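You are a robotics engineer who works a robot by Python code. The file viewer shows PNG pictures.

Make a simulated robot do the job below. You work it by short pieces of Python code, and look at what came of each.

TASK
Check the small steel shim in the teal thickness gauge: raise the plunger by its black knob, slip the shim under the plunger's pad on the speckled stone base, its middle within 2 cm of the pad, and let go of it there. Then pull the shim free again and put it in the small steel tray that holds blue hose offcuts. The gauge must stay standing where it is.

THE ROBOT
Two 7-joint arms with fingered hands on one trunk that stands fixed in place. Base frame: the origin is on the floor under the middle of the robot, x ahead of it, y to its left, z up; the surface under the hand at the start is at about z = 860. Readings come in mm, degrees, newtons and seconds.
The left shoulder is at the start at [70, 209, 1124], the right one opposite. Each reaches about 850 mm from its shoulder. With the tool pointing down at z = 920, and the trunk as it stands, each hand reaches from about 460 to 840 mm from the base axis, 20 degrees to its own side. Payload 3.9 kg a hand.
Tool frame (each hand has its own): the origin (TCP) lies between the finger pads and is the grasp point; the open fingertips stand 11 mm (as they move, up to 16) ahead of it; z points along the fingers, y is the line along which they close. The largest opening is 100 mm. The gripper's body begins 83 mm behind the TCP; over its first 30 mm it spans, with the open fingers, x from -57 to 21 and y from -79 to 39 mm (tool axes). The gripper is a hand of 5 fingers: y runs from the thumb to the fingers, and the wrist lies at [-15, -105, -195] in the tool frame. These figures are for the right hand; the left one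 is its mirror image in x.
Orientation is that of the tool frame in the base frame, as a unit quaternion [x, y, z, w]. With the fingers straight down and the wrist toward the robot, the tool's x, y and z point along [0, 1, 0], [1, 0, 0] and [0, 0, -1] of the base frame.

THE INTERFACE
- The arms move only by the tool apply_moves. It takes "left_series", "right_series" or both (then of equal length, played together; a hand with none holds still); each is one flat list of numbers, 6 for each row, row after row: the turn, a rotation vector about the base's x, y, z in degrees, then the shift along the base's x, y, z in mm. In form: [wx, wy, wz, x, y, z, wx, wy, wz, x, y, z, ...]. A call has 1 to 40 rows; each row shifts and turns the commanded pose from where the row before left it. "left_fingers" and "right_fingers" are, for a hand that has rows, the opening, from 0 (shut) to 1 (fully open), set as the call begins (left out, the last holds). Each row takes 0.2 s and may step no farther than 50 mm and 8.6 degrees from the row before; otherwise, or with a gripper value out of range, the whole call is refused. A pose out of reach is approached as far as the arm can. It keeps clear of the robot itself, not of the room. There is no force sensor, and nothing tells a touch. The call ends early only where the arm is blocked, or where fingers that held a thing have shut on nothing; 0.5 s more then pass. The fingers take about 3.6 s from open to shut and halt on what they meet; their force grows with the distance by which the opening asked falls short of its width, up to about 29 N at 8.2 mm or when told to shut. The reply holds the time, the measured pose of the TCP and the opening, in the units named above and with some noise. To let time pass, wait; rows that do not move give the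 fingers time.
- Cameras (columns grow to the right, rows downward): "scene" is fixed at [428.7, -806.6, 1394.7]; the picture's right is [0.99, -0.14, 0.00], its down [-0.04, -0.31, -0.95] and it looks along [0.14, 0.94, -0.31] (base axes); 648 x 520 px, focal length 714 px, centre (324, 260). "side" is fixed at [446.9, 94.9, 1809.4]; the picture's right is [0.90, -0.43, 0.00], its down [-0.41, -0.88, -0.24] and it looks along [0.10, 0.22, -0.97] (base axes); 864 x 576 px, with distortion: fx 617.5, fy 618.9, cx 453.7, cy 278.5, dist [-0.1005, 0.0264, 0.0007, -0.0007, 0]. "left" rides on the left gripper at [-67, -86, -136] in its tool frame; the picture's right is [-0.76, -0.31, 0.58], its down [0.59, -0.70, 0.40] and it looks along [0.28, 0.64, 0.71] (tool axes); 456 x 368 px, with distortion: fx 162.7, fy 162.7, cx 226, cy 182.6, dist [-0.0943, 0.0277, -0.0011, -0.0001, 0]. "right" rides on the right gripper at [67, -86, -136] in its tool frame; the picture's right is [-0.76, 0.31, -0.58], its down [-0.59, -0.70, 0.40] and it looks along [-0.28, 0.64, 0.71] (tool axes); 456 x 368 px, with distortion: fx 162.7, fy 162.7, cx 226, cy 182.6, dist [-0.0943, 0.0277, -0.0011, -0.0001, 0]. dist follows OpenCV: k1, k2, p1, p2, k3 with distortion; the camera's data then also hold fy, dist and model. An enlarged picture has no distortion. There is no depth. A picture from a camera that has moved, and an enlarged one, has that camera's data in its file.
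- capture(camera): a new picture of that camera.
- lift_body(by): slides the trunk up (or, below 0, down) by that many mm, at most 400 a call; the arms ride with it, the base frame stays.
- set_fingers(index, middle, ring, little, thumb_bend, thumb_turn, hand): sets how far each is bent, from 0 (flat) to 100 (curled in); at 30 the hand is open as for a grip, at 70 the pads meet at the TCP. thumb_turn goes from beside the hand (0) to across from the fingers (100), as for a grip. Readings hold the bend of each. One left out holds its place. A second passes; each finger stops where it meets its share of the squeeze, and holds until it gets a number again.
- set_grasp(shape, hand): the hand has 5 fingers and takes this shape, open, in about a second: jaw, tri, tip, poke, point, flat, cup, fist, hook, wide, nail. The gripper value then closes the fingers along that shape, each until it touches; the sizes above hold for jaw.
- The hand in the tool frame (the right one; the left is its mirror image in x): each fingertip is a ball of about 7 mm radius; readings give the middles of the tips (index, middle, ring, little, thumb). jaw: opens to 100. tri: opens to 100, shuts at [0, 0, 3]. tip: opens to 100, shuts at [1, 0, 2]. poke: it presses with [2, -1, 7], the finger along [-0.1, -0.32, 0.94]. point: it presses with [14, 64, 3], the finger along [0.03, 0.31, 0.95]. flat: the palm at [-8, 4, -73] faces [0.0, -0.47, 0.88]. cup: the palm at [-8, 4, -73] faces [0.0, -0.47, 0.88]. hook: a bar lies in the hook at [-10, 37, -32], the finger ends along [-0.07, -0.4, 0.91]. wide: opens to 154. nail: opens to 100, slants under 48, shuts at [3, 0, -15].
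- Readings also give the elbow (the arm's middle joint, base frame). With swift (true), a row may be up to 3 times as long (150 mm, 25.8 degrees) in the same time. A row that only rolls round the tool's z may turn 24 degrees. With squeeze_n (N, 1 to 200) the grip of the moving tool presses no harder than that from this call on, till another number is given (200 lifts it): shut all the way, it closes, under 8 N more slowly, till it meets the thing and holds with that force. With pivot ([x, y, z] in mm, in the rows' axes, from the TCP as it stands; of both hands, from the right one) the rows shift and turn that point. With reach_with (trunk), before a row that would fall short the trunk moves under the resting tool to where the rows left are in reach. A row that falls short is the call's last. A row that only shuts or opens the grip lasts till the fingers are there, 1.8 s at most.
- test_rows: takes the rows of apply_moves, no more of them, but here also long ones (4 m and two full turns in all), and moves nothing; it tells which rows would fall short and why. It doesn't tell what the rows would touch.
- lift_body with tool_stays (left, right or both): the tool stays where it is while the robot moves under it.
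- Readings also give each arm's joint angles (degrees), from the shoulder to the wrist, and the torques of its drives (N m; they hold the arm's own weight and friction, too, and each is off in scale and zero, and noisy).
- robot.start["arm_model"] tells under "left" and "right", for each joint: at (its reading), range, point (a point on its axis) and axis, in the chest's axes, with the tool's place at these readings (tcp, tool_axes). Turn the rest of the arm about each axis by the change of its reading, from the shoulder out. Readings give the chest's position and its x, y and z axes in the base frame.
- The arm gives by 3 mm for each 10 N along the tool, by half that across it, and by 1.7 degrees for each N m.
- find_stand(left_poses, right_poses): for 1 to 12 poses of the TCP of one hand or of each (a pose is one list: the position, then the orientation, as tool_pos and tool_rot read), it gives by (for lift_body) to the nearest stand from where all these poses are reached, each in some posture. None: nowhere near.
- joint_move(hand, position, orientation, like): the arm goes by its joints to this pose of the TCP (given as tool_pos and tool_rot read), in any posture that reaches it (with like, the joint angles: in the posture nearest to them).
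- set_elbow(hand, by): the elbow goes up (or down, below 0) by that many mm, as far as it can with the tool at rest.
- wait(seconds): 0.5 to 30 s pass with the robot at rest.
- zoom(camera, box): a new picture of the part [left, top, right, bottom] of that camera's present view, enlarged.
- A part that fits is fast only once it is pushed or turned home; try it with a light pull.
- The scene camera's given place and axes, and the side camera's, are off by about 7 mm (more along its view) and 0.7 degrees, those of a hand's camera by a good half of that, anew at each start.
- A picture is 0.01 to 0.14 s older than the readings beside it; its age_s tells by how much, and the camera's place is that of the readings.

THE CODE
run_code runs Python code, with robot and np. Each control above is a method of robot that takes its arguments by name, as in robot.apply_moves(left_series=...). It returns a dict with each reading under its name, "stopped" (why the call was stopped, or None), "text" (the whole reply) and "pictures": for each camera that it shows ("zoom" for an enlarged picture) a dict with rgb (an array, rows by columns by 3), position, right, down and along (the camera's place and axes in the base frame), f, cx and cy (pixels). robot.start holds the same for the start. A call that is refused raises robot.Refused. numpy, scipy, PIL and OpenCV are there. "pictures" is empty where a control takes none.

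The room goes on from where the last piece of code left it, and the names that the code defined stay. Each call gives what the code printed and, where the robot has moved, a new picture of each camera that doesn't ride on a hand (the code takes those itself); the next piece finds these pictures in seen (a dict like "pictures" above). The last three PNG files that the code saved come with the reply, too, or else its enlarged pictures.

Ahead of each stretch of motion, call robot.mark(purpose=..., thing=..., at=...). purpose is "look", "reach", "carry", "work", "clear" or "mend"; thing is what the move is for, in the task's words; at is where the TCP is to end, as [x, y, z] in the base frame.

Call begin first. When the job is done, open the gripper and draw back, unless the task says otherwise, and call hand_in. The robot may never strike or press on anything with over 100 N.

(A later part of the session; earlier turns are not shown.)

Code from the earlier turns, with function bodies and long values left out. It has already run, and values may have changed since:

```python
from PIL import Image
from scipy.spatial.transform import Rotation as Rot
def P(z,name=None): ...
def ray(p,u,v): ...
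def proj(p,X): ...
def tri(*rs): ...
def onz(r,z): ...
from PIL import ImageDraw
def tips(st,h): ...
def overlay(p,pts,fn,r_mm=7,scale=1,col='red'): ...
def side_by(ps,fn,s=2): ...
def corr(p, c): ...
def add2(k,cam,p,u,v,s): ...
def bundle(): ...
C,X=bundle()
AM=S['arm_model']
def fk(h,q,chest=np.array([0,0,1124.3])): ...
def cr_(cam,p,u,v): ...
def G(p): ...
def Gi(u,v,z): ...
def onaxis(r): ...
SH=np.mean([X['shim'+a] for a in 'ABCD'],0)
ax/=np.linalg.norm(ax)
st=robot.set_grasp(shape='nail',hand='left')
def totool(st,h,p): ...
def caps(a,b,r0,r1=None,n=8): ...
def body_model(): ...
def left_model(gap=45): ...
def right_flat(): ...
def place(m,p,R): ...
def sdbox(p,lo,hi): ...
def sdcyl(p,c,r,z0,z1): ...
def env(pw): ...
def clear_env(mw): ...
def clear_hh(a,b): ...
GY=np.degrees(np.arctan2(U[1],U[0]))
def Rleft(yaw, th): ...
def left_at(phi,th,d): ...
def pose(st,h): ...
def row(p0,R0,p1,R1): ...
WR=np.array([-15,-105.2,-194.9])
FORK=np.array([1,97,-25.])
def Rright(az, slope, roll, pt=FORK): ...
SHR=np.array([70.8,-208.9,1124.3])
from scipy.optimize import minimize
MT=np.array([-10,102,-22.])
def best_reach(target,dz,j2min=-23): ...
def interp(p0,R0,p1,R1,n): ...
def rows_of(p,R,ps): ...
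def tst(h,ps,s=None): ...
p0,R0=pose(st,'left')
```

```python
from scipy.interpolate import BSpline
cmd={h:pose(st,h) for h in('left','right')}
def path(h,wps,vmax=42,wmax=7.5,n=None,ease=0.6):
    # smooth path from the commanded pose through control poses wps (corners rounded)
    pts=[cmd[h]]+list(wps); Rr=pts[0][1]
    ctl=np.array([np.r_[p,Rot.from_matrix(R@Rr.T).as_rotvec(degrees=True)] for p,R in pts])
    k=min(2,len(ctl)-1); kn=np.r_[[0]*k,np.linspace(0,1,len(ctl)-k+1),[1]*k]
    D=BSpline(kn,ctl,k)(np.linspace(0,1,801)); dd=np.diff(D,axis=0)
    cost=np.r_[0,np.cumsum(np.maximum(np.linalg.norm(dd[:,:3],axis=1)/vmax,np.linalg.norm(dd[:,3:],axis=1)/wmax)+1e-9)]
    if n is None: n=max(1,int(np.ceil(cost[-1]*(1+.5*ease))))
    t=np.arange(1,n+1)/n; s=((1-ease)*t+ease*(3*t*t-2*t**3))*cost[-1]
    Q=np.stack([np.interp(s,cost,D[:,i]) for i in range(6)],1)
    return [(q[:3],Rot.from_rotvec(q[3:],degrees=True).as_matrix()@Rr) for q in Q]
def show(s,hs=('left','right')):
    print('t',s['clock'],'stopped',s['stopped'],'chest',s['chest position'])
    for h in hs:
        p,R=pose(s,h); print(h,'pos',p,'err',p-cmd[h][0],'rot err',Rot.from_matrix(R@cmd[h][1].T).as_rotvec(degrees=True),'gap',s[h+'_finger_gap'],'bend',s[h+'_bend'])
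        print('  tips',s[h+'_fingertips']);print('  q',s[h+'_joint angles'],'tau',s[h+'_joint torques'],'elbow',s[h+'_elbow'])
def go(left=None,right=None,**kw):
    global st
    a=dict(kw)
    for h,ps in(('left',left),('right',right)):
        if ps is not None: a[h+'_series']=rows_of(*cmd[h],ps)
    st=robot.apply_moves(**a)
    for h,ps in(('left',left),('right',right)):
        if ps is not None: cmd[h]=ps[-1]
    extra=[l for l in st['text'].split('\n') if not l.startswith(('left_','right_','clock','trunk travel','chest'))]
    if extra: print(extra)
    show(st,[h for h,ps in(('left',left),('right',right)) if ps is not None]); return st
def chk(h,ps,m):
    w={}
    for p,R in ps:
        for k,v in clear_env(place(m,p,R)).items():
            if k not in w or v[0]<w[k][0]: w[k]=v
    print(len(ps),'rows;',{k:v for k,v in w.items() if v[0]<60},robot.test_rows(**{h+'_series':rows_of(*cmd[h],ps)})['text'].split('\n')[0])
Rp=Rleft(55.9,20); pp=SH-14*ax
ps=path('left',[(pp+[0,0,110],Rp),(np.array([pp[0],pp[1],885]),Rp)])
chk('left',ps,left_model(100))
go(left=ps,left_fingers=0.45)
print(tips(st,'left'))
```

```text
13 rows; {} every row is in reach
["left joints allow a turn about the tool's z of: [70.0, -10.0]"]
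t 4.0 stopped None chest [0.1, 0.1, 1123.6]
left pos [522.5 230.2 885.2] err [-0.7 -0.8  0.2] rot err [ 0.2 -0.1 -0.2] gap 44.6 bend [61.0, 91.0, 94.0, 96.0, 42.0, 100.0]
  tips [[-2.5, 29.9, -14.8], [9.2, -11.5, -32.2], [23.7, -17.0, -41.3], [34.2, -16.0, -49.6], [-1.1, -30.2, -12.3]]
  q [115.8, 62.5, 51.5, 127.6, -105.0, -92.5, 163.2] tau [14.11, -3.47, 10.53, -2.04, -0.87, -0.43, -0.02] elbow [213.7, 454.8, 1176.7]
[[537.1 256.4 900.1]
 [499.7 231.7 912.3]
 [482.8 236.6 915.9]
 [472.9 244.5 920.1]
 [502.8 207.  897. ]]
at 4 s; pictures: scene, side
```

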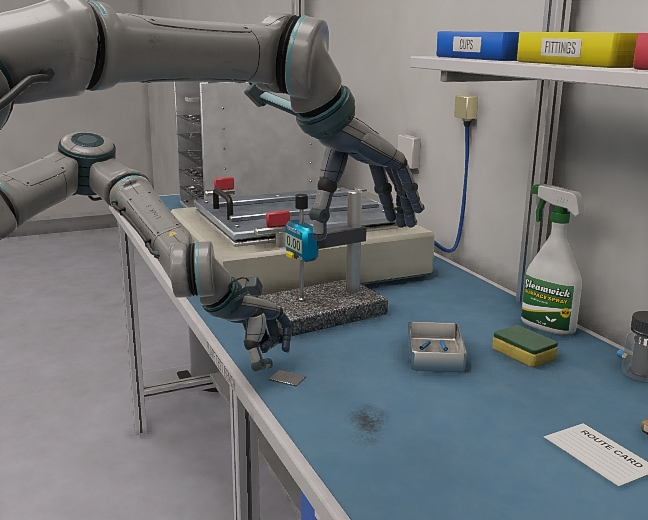

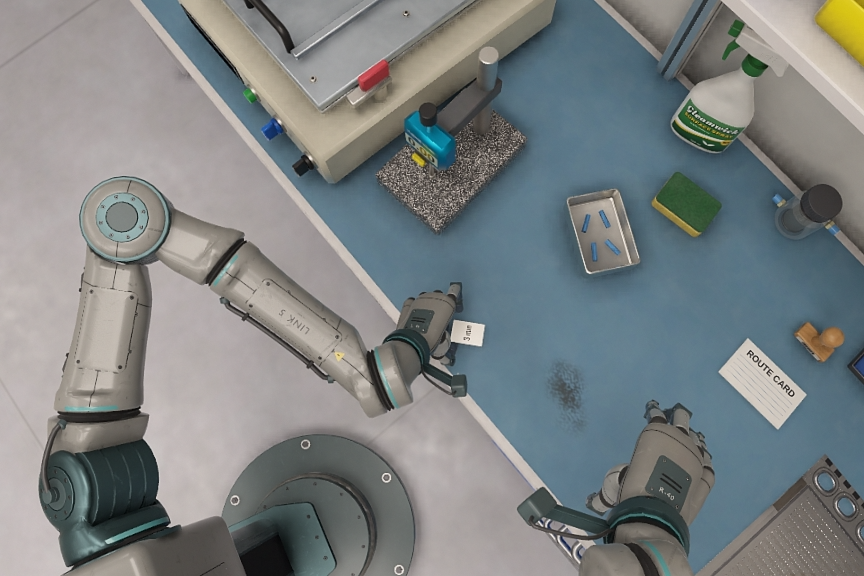

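```python
def zoom_at(cam,Xw,half_mm):
    p=corr(P(robot.capture(camera=cam)),C[cam]); u,v=proj(p,Xw)[0]; dep=(np.array(Xw)-p['position'])@p['along']
    H,W=p['rgb'].shape[:2]; hw=max(half_mm*p['f']/dep,W/12); hh=hw*H/W
    hw=min(hw,W/2);hh=min(hh,H/2);u=np.clip(u,hw,W-hw);v=np.clip(v,hh,H-hh)
    return corr(P(robot.zoom(camera=cam,box=[int(u-hw),int(v-hh),int(u+hw),int(v+hh)])),C[cam])
def draw(p,fn,balls=(),polys=(),scale=1):
    im=Image.fromarray(p['rgb']).convert('RGB'); im=im.resize((int(im.width*scale),int(im.height*scale)),Image.LANCZOS); d=ImageDraw.Draw(im)
    for B in balls:
        u,v=proj(p,B)[0]*scale; r=7*p['f']/((B-p['position'])@p['along'])*scale; d.ellipse([u-r,v-r,u+r,v+r],outline='red')
    for pl in polys:
        uv=proj(p,np.array(pl))*scale; d.line([tuple(a) for a in uv]+[tuple(uv[0])],fill='lime')
    im.save(fn); return im
shp=[X['shim'+a] for a in 'ABCD']; T=tips(st,'left')
ha=zoom_at('scene',SH+[-15,0,30],70); hb=zoom_at('left',SH+[-8,0,15],65); hc=zoom_at('right',SH+[-15,0,30],70)
draw(ha,'a.png',T[[0,4]],[shp],1.5);draw(hb,'b.png',T[[0,4]],[shp],2);draw(hc,'c.png',T[[0,4]],[shp],2)
```

```text
at 4 s; pictures: a.png, b.png, c.png
```

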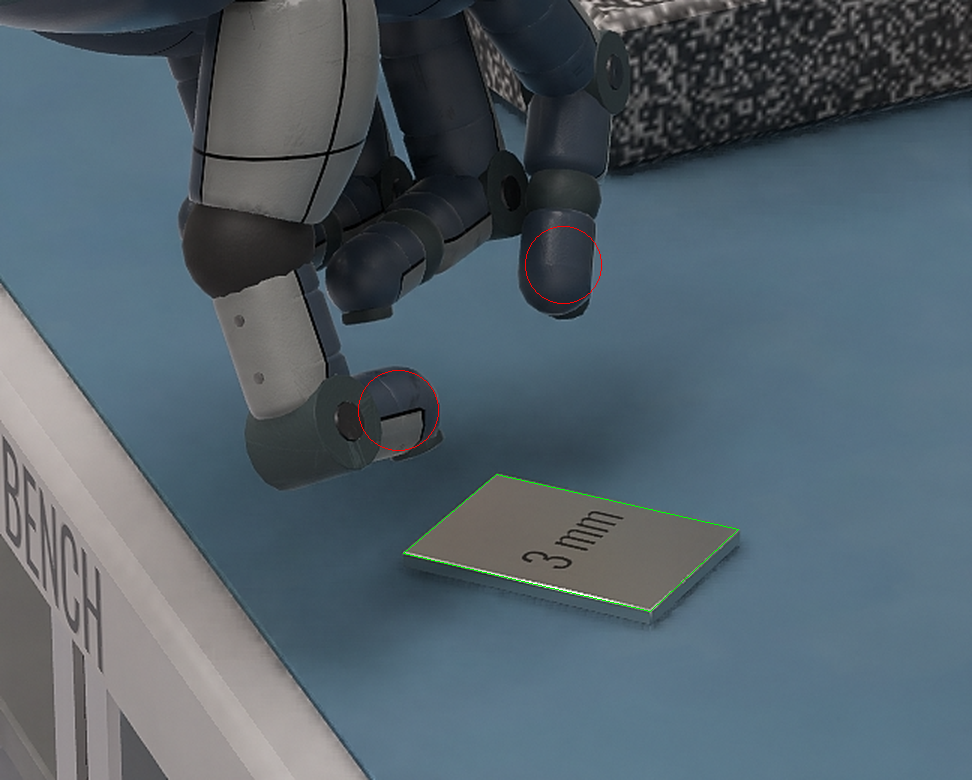

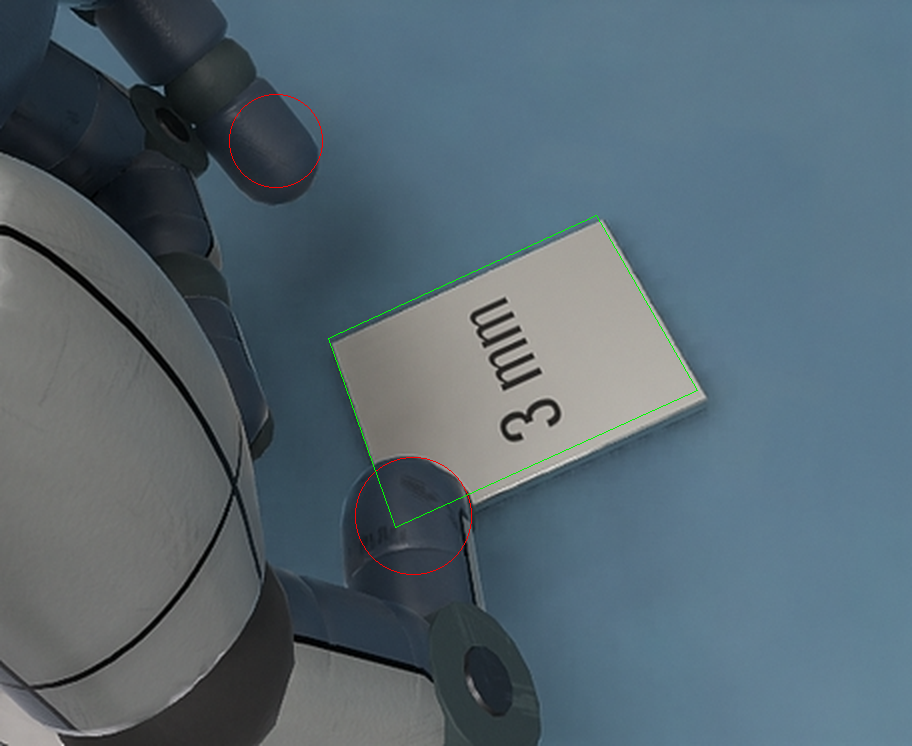

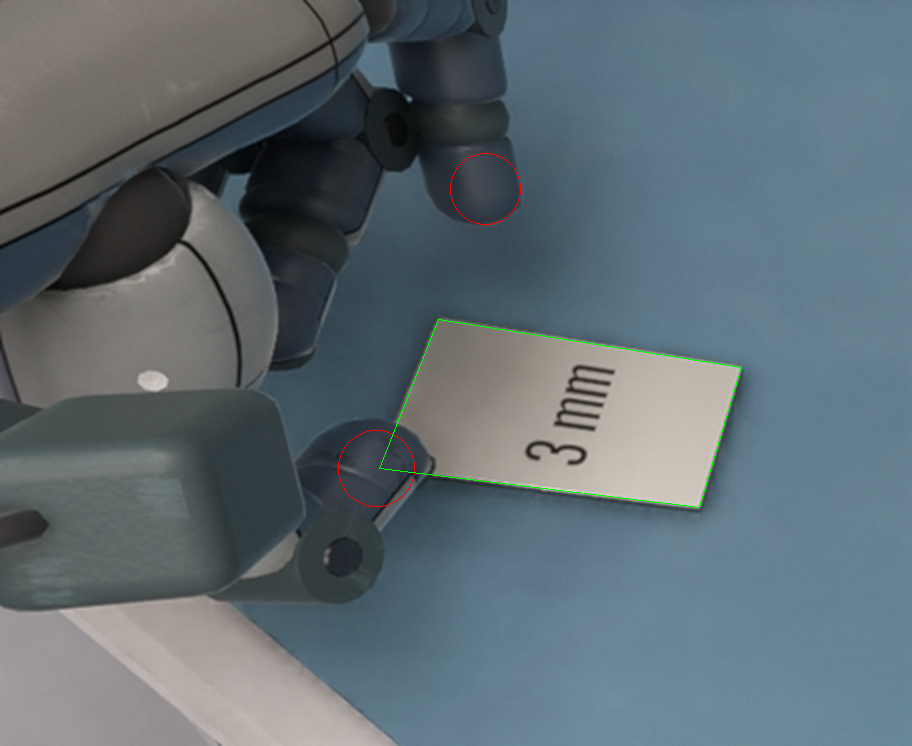

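```python
def raw(p,cam):  # undo the correction
    c=C[cam]; R2=np.stack([p['right'],p['down'],p['along']],1); R=R2@Rot.from_rotvec(np.radians(c[3:])).as_matrix().T
    q=dict(p); q['position']=p['position']-R@c[:3]; q['right'],q['down'],q['along']=R.T; return q
hb0,ha0,hc0=raw(hb,'left'),raw(ha,'scene'),raw(hc,'right')
for k,(u,v) in dict(shimA=(333,344),shimB=(602,220),shimC=(704,395)).items(): add2(k,'left',hb0,u,v,.3)
C,X=bundle(); SH=np.mean([X['shim'+a] for a in 'ABCD'],0); PAD=X['pad'].copy()
print(SH,np.linalg.norm(X['shimA']-X['shimB']),np.linalg.norm(X['shimB']-X['shimC']))
PIN=np.array([-1.8,0,-13.5])
def left_model(gap=45):
    m=body_model(); h=gap/2+7.5
    m['index']=caps((-11,29,-77.6),(-7,48,-45),8.5,8.5,5)+[(-7,48,-45,11)]+caps((-7,48,-45),(-2,h,-14),8,7,6)
    m['thumb']=caps((-4,-24,-90),(-3,-44,-52),14,12,5)+caps((-3,-44,-52),(-1,-h-19,-23),9,12,4)+caps((-1,-h-19,-23),(-1,-h,-12.5),8,7,3)
    m['curled']=caps((10,33,-76),(10,33,-35),8.5,11,5)+caps((10,33,-35),(10,-11,-31),8,8,5)+caps((30,28,-77),(28,24,-37),8.5,11,5)+caps((28,24,-37),(24,-17,-39),8,8,5)+caps((49,18,-79),(43,15,-46),8.5,10,5)+caps((43,15,-46),(34,-16,-47),8,8,5)
    return m
def left_at(phi,th,d,t=0,z=901):
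    R=Rleft(GY+phi,th); e=np.array([np.sin(np.radians(GY+phi)),-np.cos(np.radians(GY+phi)),0])
    return Gi(0,0,z)-d*e-t*R[:,1]-R@PIN,R
for th in(10,15,20,23):
    for phi in(70,80,90,100):
      for t in (0,6):
        p,R=left_at(phi,th,30,t); c=clear_env(place(left_model(),p,R))
        print(th,phi,t,{k:v for k,v in c.items() if v[0]<25})
```

```text
scene [-0.84, -1.52, -6.74, -0.01, 0.85, -0.17]
side [-1.51, -4.44, -9.56, -0.11, 0.25, -0.28]
left [-3.02, -1.11, -3.23, 0.09, 0.2, -0.07]
right [-4.96, -0.58, -5.26, 0.08, 0.02, -0.51]
coltop [ 700.   519.5 1096.8] [1.  1.1 1.1]
knobtop [ 589.9  474.3 1102.7] [0.7 0.9 1. ]
pad [589.7 474.2 893.8] [0.7 1.  1.3]
shimA [523.7 250.6 860.6] [0.4 0.7 1.1]
shimB [564.9 222.7 860.5] [0.5 0.6 1.1]
shimC [545.5 194.1 860.6] [0.5 0.6 1.1]
shimD [504.3 222.  860.6] [0.4 0.7 1.1]
stoneBR [760.7 469.7 890.7] [1.6 2.  2.1]
stoneFL [507.8 515.  890.6] [1.1 2.6 2.3]
stoneFR [559.5 386.8 891. ] [1.1 1.9 2.3]
trayFL [771.6 346.4 891.1] [1.4 1.3 1.8]
trayFR [854.4 326.8 891.3] [1.6 1.2 1.8]
trayNL [742.1 223.5 891.7] [1.3 1.  1.7]
trayNR [825.2 204.5 891.3] [1.6 1.1 1.9]
rms 0.48491318677394374
[534.6 222.3 860.6] 49.77611236385231 34.589693663988825
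10 70 0 {'head': (2.3, 'palm'), 'btn': (-4.3, 'palm')}
10 70 6 {'head': (3.8, 'palm'), 'btn': (-2.6, 'palm')}
10 80 0 {'head': (5.0, 'palm'), 'btn': (-3.3, 'palm')}
10 80 6 {'head': (6.0, 'palm'), 'btn': (-2.3, 'palm')}
10 90 0 {'head': (6.1, 'palm'), 'btn': (-3.4, 'palm')}
10 90 6 {'head': (6.1, 'palm'), 'btn': (-3.3, 'palm')}
10 100 0 {'head': (1.7, 'palm'), 'btn': (-4.4, 'palm')}
10 100 6 {'head': (1.0, 'palm'), 'btn': (-4.9, 'palm')}
15 70 0 {'head': (7.2, 'palm'), 'btn': (2.2, 'palm')}
15 70 6 {'head': (8.9, 'palm'), 'btn': (2.5, 'palm')}
15 80 0 {'head': (10.9, 'palm'), 'btn': (3.2, 'palm')}
15 80 6 {'head': (11.9, 'palm'), 'btn': (4.0, 'palm')}
15 90 0 {'head': (13.0, 'palm'), 'btn': (3.6, 'palm')}
15 90 6 {'head': (13.0, 'palm'), 'btn': (3.6, 'palm')}
15 100 0 {'head': (9.8, 'palm'), 'btn': (2.4, 'palm')}
15 100 6 {'head': (9.2, 'palm'), 'btn': (1.9, 'palm')}
20 70 0 {'head': (12.1, 'palm'), 'btn': (8.7, 'palm')}
20 70 6 {'head': (13.6, 'palm'), 'btn': (8.7, 'palm')}
20 80 0 {'head': (16.7, 'palm'), 'btn': (9.4, 'palm')}
20 80 6 {'head': (17.6, 'palm'), 'btn': (10.3, 'palm')}
20 90 0 {'head': (19.7, 'palm'), 'btn': (10.7, 'palm')}
20 90 6 {'head': (19.7, 'palm'), 'btn': (10.7, 'palm')}
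20 100 0 {'head': (17.7, 'palm'), 'btn': (9.4, 'palm')}
20 100 6 {'head': (17.0, 'palm'), 'btn': (9.0, 'palm')}
23 70 0 {'head': (15.0, 'palm'), 'btn': (12.6, 'palm')}
23 70 6 {'head': (16.6, 'palm'), 'btn': (12.6, 'palm')}
23 80 0 {'head': (20.0, 'palm'), 'btn': (13.3, 'palm')}
23 80 6 {'head': (20.8, 'palm'), 'btn': (14.2, 'palm')}
23 90 0 {'head': (23.6, 'palm'), 'btn': (14.9, 'palm')}
23 90 6 {'head': (23.6, 'palm'), 'btn': (14.9, 'palm')}
23 100 0 {'head': (22.4, 'palm'), 'btn': (13.5, 'palm')}
23 100 6 {'head': (21.4, 'palm'), 'btn': (13.2, 'palm')}
at 4 s; pictures: none, as the robot has not moved
```

```python
mid=SH-13*ax; mid[2]=865.5
tgt=mid-Rp@PIN+[0.5,0.6,0]
ps=path('left',[(tgt,Rp)],vmax=12)
chk('left',ps,left_model())
go(left=ps)
T=tips(st,'left'); print(T[[0,4]])
shp=[X['shim'+a] for a in 'ABCD']
ha=zoom_at('scene',SH+[-10,0,15],60); hb=zoom_at('left',SH+[-8,0,5],55)
draw(ha,'a.png',T[[0,4]],[shp],1.5);draw(hb,'b.png',T[[0,4]],[shp],2)
```

```text
4 rows; {} every row is in reach
["left joints allow a turn about the tool's z of: [80.0, -10.0]"]
t 5.2 stopped None chest [-0.8, 0.1, 1122.3]
left pos [526.4 227.9 855.3] err [-0.4 -0.7  3.1] rot err [ 0.1 -0.3 -0.4] gap 44.1 bend [61.0, 91.0, 94.0, 96.0, 43.0, 100.0]
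  tips [[-2.5, 29.9, -14.8], [9.2, -11.5, -32.2], [23.7, -17.0, -41.3], [34.2, -16.0, -49.6], [-0.6, -27.8, -13.3]]
  q [112.1, 59.6, 49.7, 125.0, -110.0, -89.1, 165.7] tau [11.1, -3.57, 7.96, -1.99, -0.35, -0.01, -0.14] elbow [230.4, 447.8, 1166.9]
[[541.  254.1 870.2]
 [507.3 207.2 867.9]]
at 5 s; pictures: scene, side, a.png, b.png
```

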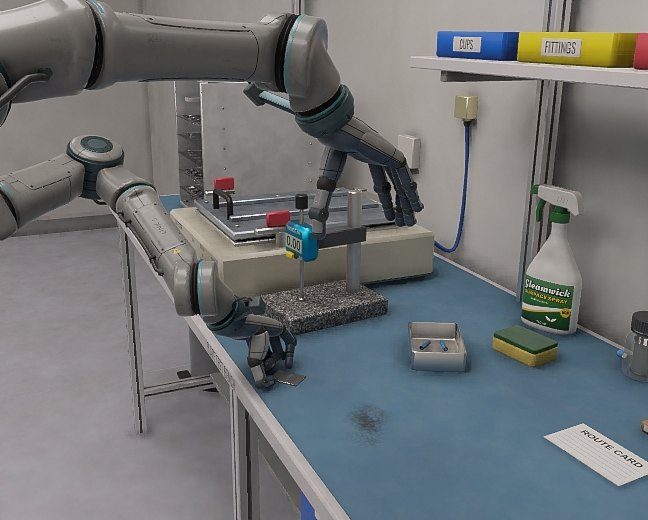

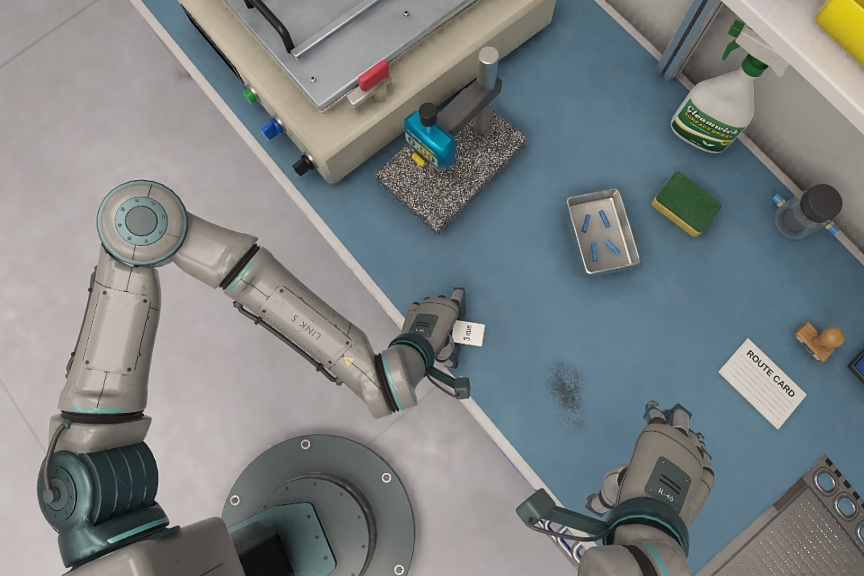

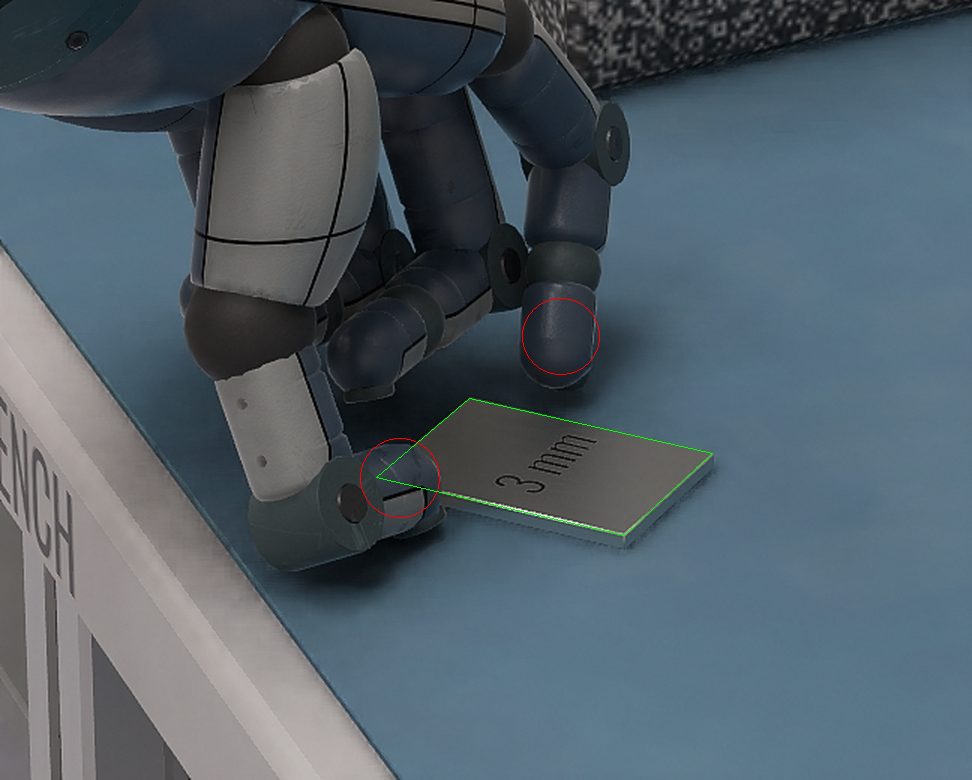

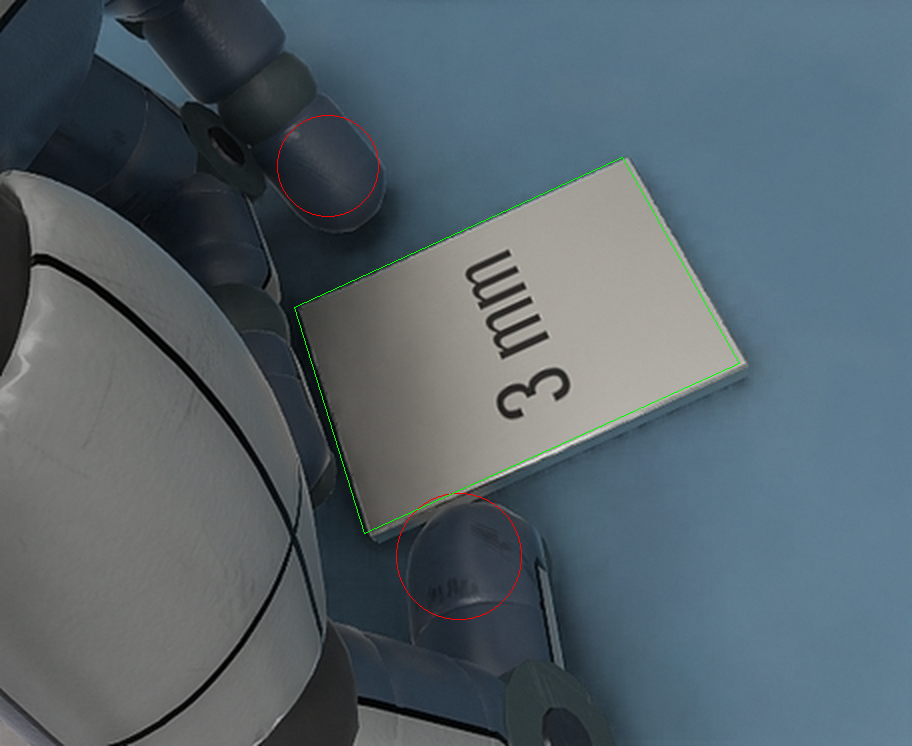

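```python
Z_TOUCH=st['left_tool_pos'][2]
go(left=[cmd['left']],left_fingers=0.0,squeeze_n=6)
T=tips(st,'left'); print(T[[0,4]])
ha=zoom_at('scene',SH+[-10,0,15],60); hb=zoom_at('left',SH+[-8,0,5],55)
draw(ha,'a.png',[],[shp],1.5);draw(hb,'b.png',[],[shp],2)
```

```text
["left joints allow a turn about the tool's z of: [80.0, -10.0]"]
t 6.7 stopped None chest [-1.8, 0.7, 1124.8]
left pos [526.6 228.1 854.7] err [-0.2 -0.5  2.5] rot err [ 0.2 -0.4  0.3] gap 27.9 bend [71.0, 95.0, 97.0, 100.0, 48.0, 100.0]
  tips [[-3.3, 21.0, -13.8], [9.5, -14.7, -39.2], [23.3, -17.5, -45.8], [30.9, -16.9, -54.3], [-1.9, -22.1, -15.2]]
  q [112.0, 59.3, 49.6, 125.0, -110.1, -89.6, 166.6] tau [12.63, -3.24, 8.7, -1.09, -0.26, 0.06, -0.04] elbow [232.0, 446.0, 1170.0]
[[536.8 246.4 868.9]
 [511.4 211.6 869.5]]
at 7 s; pictures: scene, side, a.png, b.png
```

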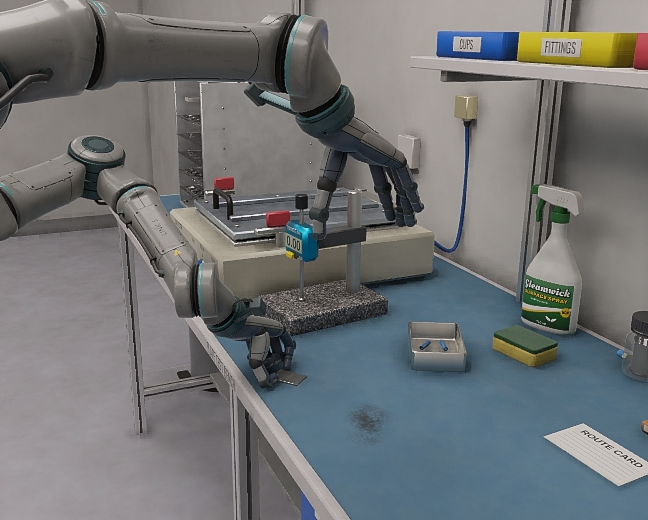

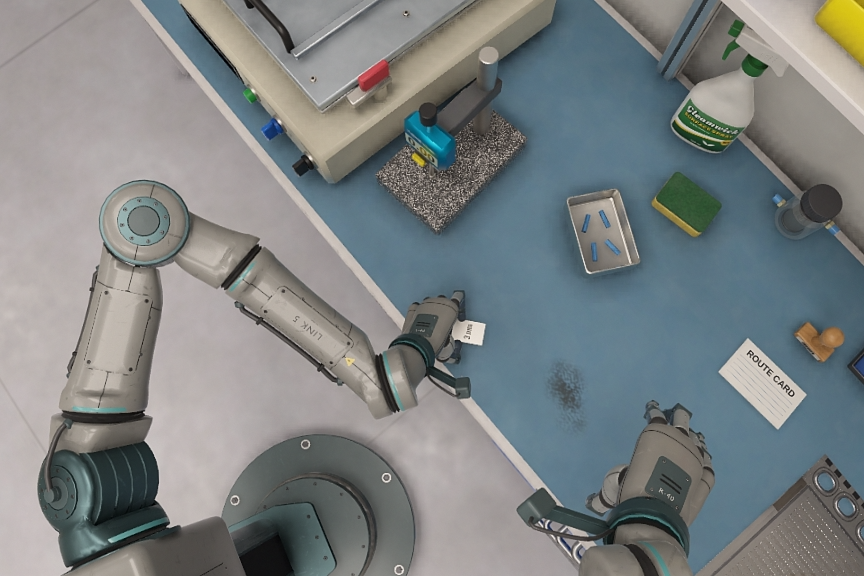

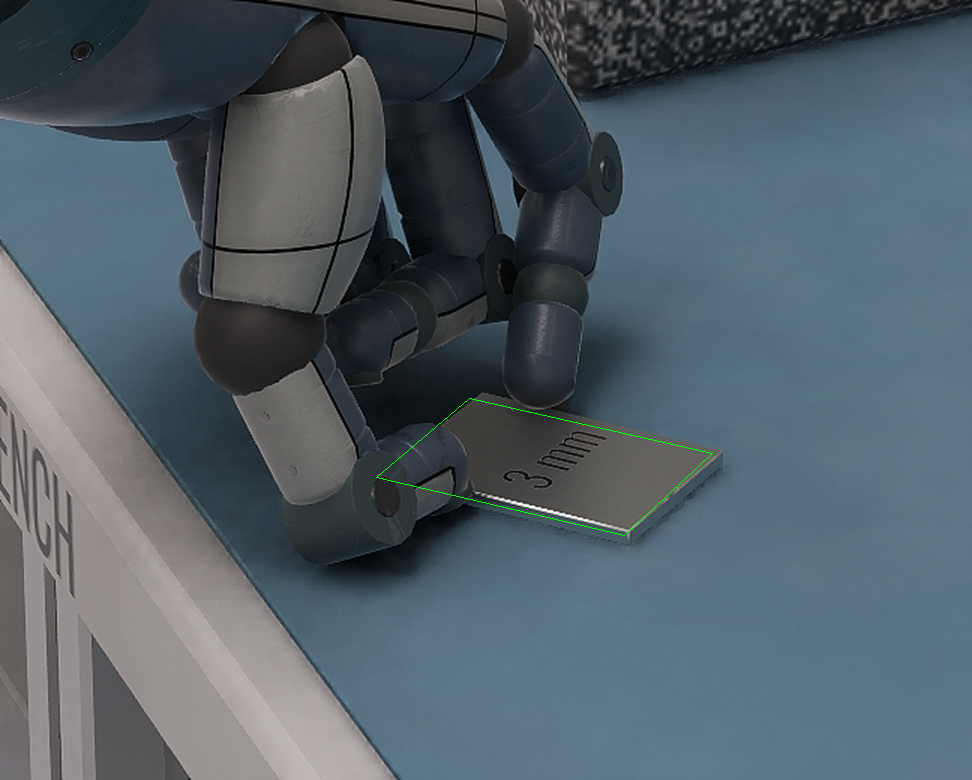

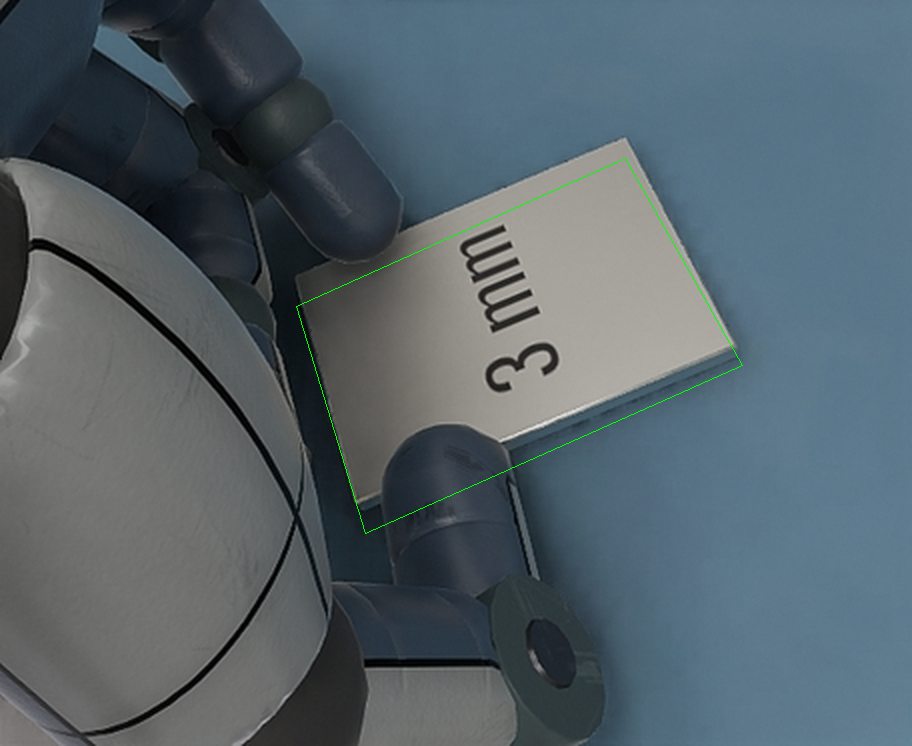

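```python
pl,Rl=left_at(90,20,47,z=903)
robot.mark(purpose='carry',thing='small steel shim',at=[float(v) for v in pl])
p,R=cmd['left']
go(left=[(p+[0,0,8*i],R) for i in range(1,5)])
ha=zoom_at('scene',SH+[-10,0,35],60); hb=zoom_at('left',SH+[-8,0,35],55); hs=zoom_at('side',SH+[0,0,30],60)
draw(ha,'a.png',[],[],1.5);draw(hb,'b.png',[],[],2);draw(hs,'c.png')
```

```text
["left joints allow a turn about the tool's z of: [70.0, -10.0]"]
t 8.0 stopped None chest [-1.5, 0.7, 1124.8]
left pos [526.2 229.  886. ] err [-0.6  0.4  1.8] rot err [ 0.1 -0.3  0.3] gap 27.1 bend [71.0, 97.0, 99.0, 100.0, 47.0, 100.0]
  tips [[-2.4, 21.6, -14.1], [8.1, -16.3, -41.9], [22.7, -18.5, -50.4], [31.9, -17.0, -56.8], [-3.0, -22.1, -15.0]]
  q [116.4, 61.0, 50.7, 126.7, -104.7, -92.0, 164.2] tau [14.33, -3.81, 10.69, -2.26, -0.79, -0.45, -0.03] elbow [222.3, 448.8, 1176.2]
at 8 s; pictures: scene, side, a.png, b.png, c.png
```

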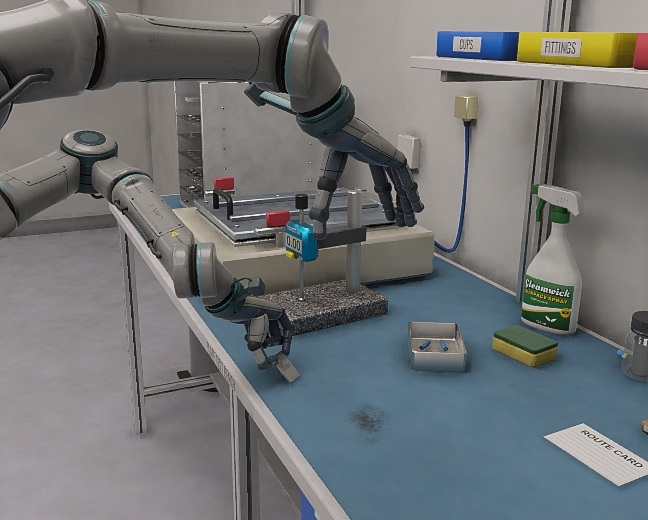

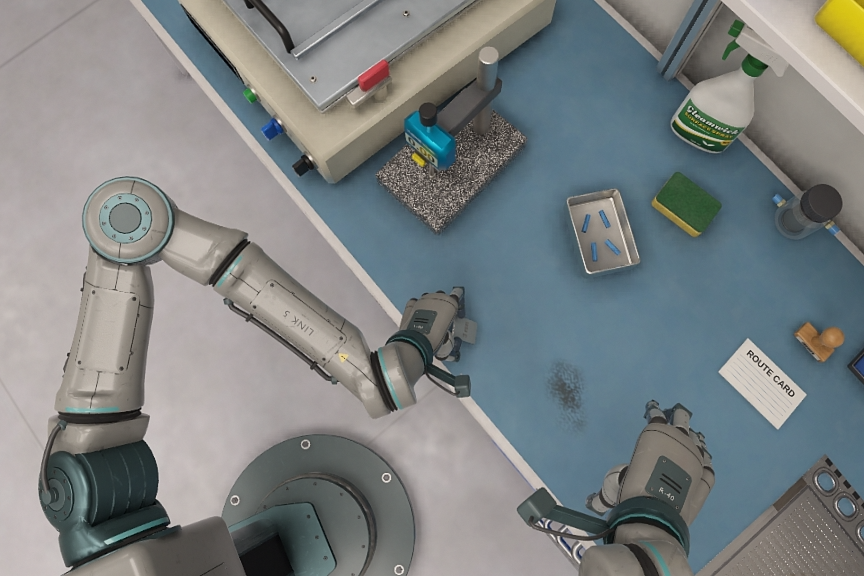

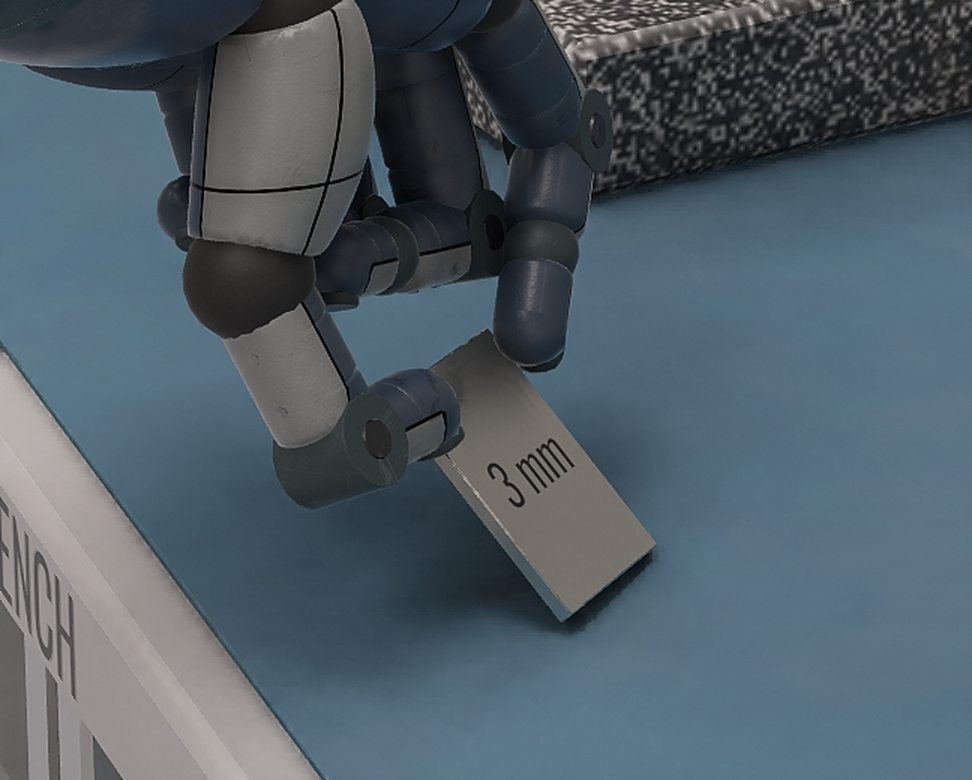

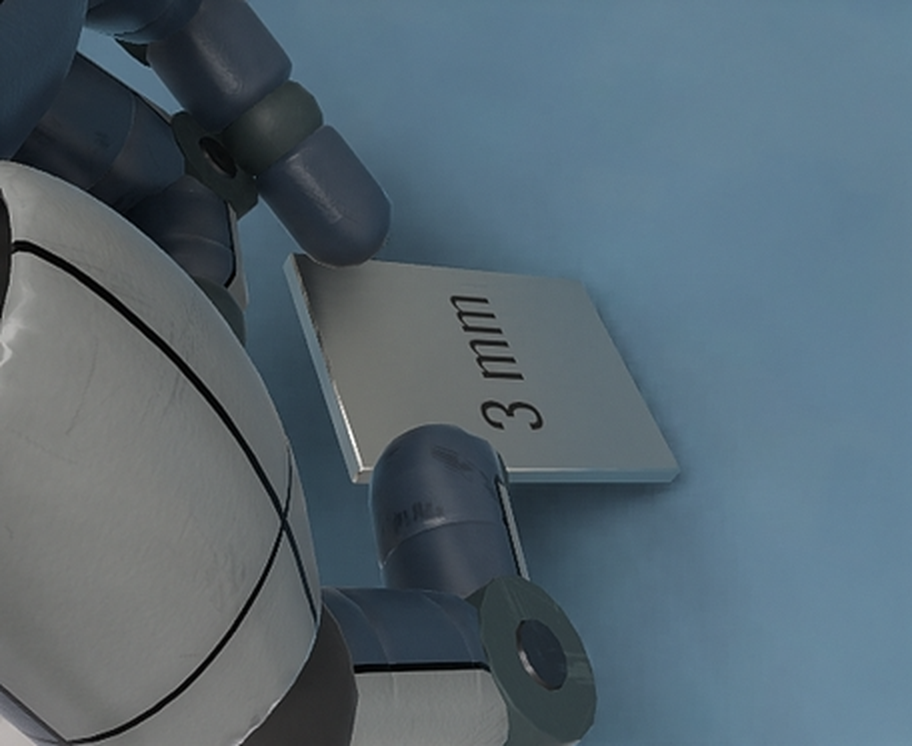

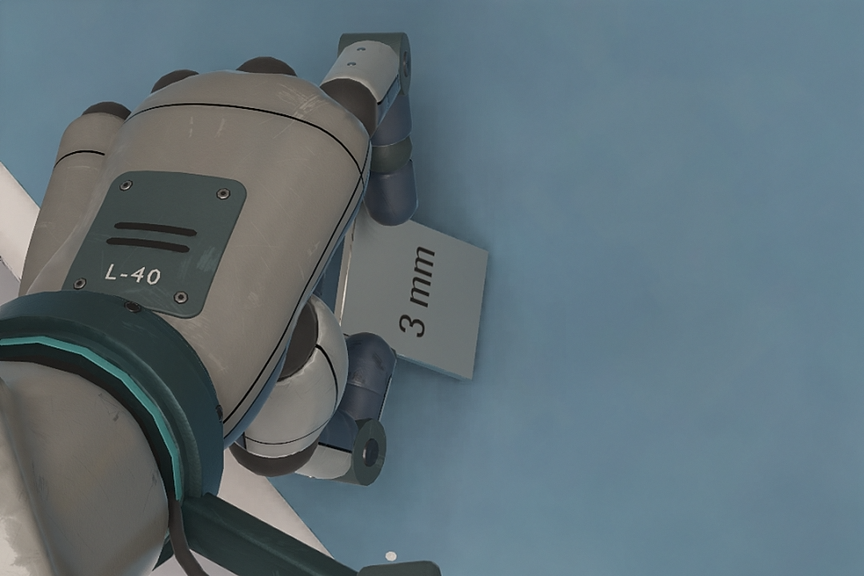

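```python
B1=tri(ray(ha,656/1.5,545/1.5),ray(hb,584/2,282/2),ray(hs,487,250)); C1=tri(ray(ha,571/1.5,612/1.5),ray(hb,680/2,470/2),ray(hs,472,377))
Cb=tri(ray(ha,562/1.5,622/1.5),ray(hb,674/2,480/2)); A1=tri(ray(ha,488/1.5,330/1.5),ray(hb,294/2,254/2))
print(B1,C1,Cb,A1)
d=B1[0]-A1[0]; print(np.linalg.norm(d),np.degrees(np.arcsin(d[2]/np.linalg.norm(d))))
```

```text
(array([556. , 230.5, 860. ]), [0.6, 1.2, 0.8]) (array([537.3, 201.8, 862.5]), [0.4, 0.8, 0.4]) (array([536.2, 202.9, 860.1]), [0.8, 0.8]) (array([528.4, 253.6, 893.7]), [0.7, 0.7])
49.31119317670764 -43.06949771995629
at 8 s; pictures: none, as the robot has not moved
```

```python
p,R=cmd['left']
ps=[(p-ax*b+[0,0,h-30.3],R) for b,h in[(4.8,23.5),(8.3,16),(10.3,8),(10.9,2.5),(11,0)]]
robot.mark(purpose='mend',thing='small steel shim',at=[float(v) for v in ps[-1][0]])
go(left=ps)
go(left=[cmd['left']],left_fingers=0.44)
ha=zoom_at('scene',SH+[-10,0,15],60); hb=zoom_at('left',SH+[-12,8,5],55); hs=zoom_at('side',SH+[0,0,10],60)
draw(ha,'a.png',[],[],1.5);draw(hb,'b.png',[],[],2);draw(hs,'c.png')
```

```text
["left joints allow a turn about the tool's z of: [70.0, -10.0]"]
t 9.4 stopped None chest [-0.3, 0.9, 1125.5]
left pos [517.7 234.7 855.4] err [ 0.  -0.1  1.5] rot err [ 0.1 -0.4  0.3] gap 24.5 bend [72.0, 97.0, 98.0, 100.0, 48.0, 100.0]
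  tips [[-3.1, 18.4, -14.1], [8.0, -15.4, -40.5], [23.2, -18.3, -48.3], [31.7, -16.3, -55.9], [-3.1, -18.5, -15.4]]
  q [111.2, 62.2, 50.1, 126.8, -111.2, -90.3, 166.0] tau [11.47, -3.86, 8.93, -1.87, -0.58, -0.06, -0.07] elbow [221.1, 451.2, 1165.1]
["left joints allow a turn about the tool's z of: [70.0, -10.0]"]
t 10.6 stopped None chest [-0.5, 1.1, 1125.4]
left pos [519.  234.9 855.6] err [1.3 0.1 1.7] rot err [ 0.  -0.2  0.2] gap 43.9 bend [62.0, 91.0, 94.0, 97.0, 42.0, 100.0]
  tips [[-1.1, 29.4, -13.8], [7.4, -12.0, -32.8], [23.8, -16.1, -41.7], [32.4, -15.6, -51.1], [-0.8, -28.1, -13.0]]
  q [111.4, 62.4, 50.2, 126.7, -111.1, -90.1, 165.5] tau [10.63, -4.24, 8.22, -0.44, -0.19, 0.43, -0.14] elbow [220.9, 452.7, 1163.7]
at 11 s; pictures: scene, side, a.png, b.png, c.png
```

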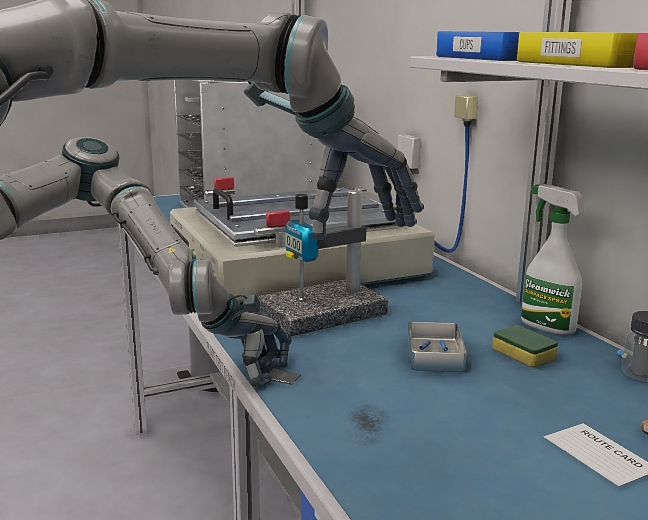

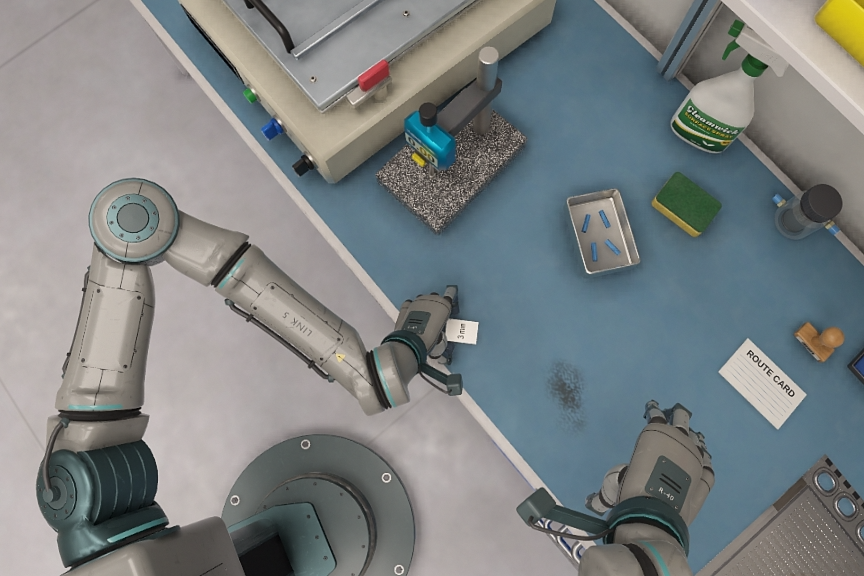

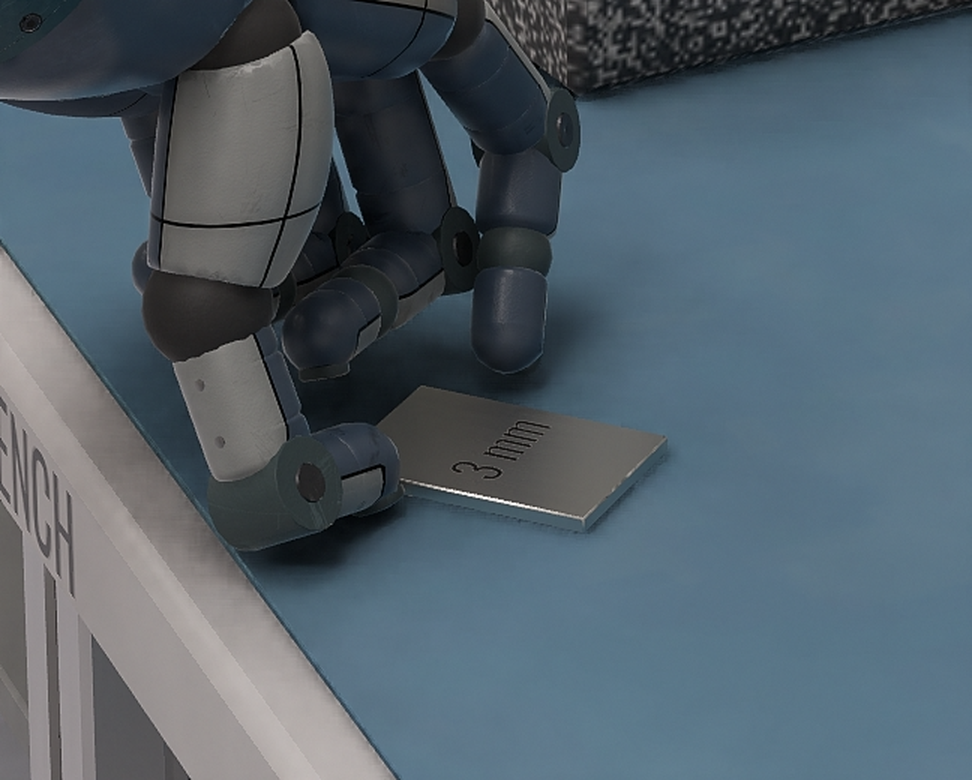

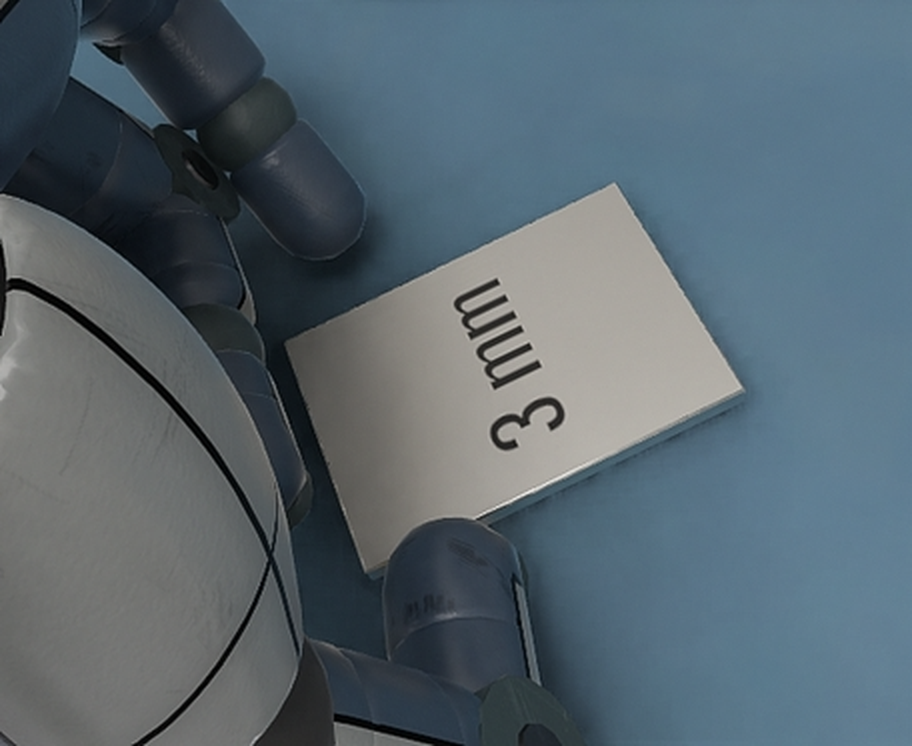

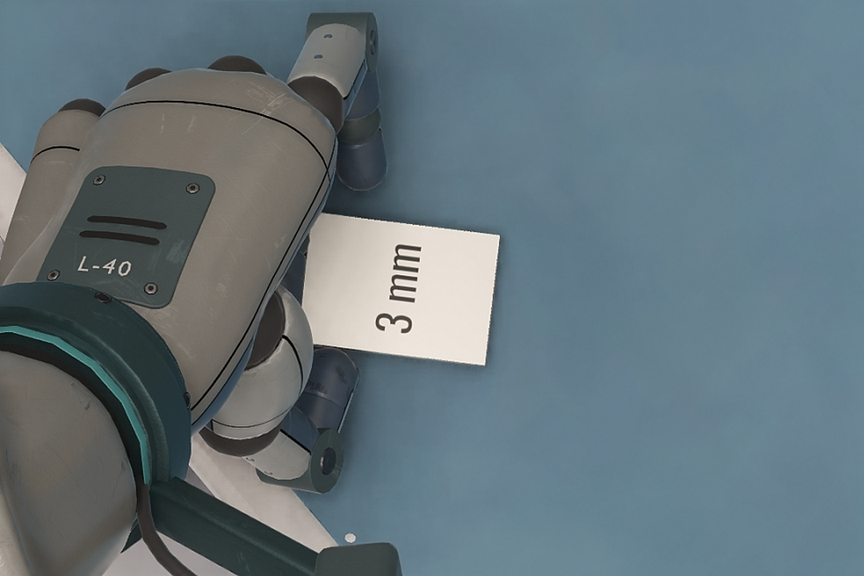

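```python
def fit_shim(ob,z):
    # ob: list of (corner, pic, u, v); returns centre, yaw of A->B
    loc=dict(A=(-24.9,17.3),B=(24.9,17.3),C=(24.9,-17.3),D=(-24.9,-17.3))
    Wp=np.array([onz(ray(p,u,v),z)[:2] for k,p,u,v in ob]); L=np.array([loc[k] for k,*_ in ob])
    a=(Wp-Wp.mean(0))@[1,1j]; b=(L-L.mean(0))@[1,1j]; ang=np.angle((a*b.conj()).sum()); Rz=np.array([[np.cos(ang),-np.sin(ang)],[np.sin(ang),np.cos(ang)]])
    c=Wp.mean(0)-Rz@L.mean(0); return np.r_[c,z],np.degrees(ang),round(float(np.abs(L@Rz.T+c-Wp).max()),2)
f1=fit_shim([('A',hb,285/2,342/2),('B',hb,615/2,183/2),('C',hb,745/2,389/2),('D',hb,365/2,572/2)],860.6)
f2=fit_shim([('A',ha,422/1.5,386/1.5),('B',ha,668/1.5,438/1.5),('C',ha,585/1.5,520/1.5)],860.6)
f3=fit_shim([('B',hs,500,235),('C',hs,486,365)],860.6)
print(f1,f2,f3)
c=(f1[0]+f2[0]+f3[0])/3; yaw=(f1[1]+f2[1]+f3[1])/3; a2=np.array([np.cos(np.radians(yaw)),np.sin(np.radians(yaw)),0])
R2=Rleft(yaw+90,10); mid=c+2*a2; mid[2]=865.0
tgt=mid-R2@PIN
p,R=cmd['left']
ps=path('left',[(p+[0,0,6],R),(tgt+[0,0,8],R2),(tgt,R2)],vmax=10,wmax=4)
chk('left',ps,left_model())
robot.mark(purpose='mend',thing='small steel shim',at=[float(v) for v in tgt])
go(left=ps)
hb=zoom_at('left',c+[0,0,5],55);draw(hb,'c.png',[],[],2)
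```

```text
(array([527.3, 228.3, 860.6]), np.float64(-32.28089445917222), 0.16) (array([527.4, 228.6, 860.6]), np.float64(-32.37357313370778), 0.17) (array([527. , 228.7, 860.6]), np.float64(-31.687091437036774), 0.01)
5 rows; {} every row is in reach
["left joints allow a turn about the tool's z of: [80.0, -10.0]"]
t 12.1 stopped None chest [-0.8, 0.9, 1125.5]
left pos [530.9 225.4 855. ] err [ 1.5 -1.8  3.6] rot err [-0.  -0.3 -0.3] gap 42.9 bend [62.0, 91.0, 93.0, 96.0, 43.0, 100.0]
  tips [[-1.1, 29.4, -13.8], [7.4, -12.0, -32.8], [24.2, -15.9, -41.6], [33.0, -15.9, -49.0], [-0.9, -28.7, -12.8]]
  q [111.9, 51.5, 51.7, 118.2, -95.4, -96.1, 163.0] tau [13.71, -2.49, 8.3, -2.5, -0.64, -0.25, -0.04] elbow [260.3, 418.0, 1179.4]
at 12 s; pictures: scene, side, c.png
```

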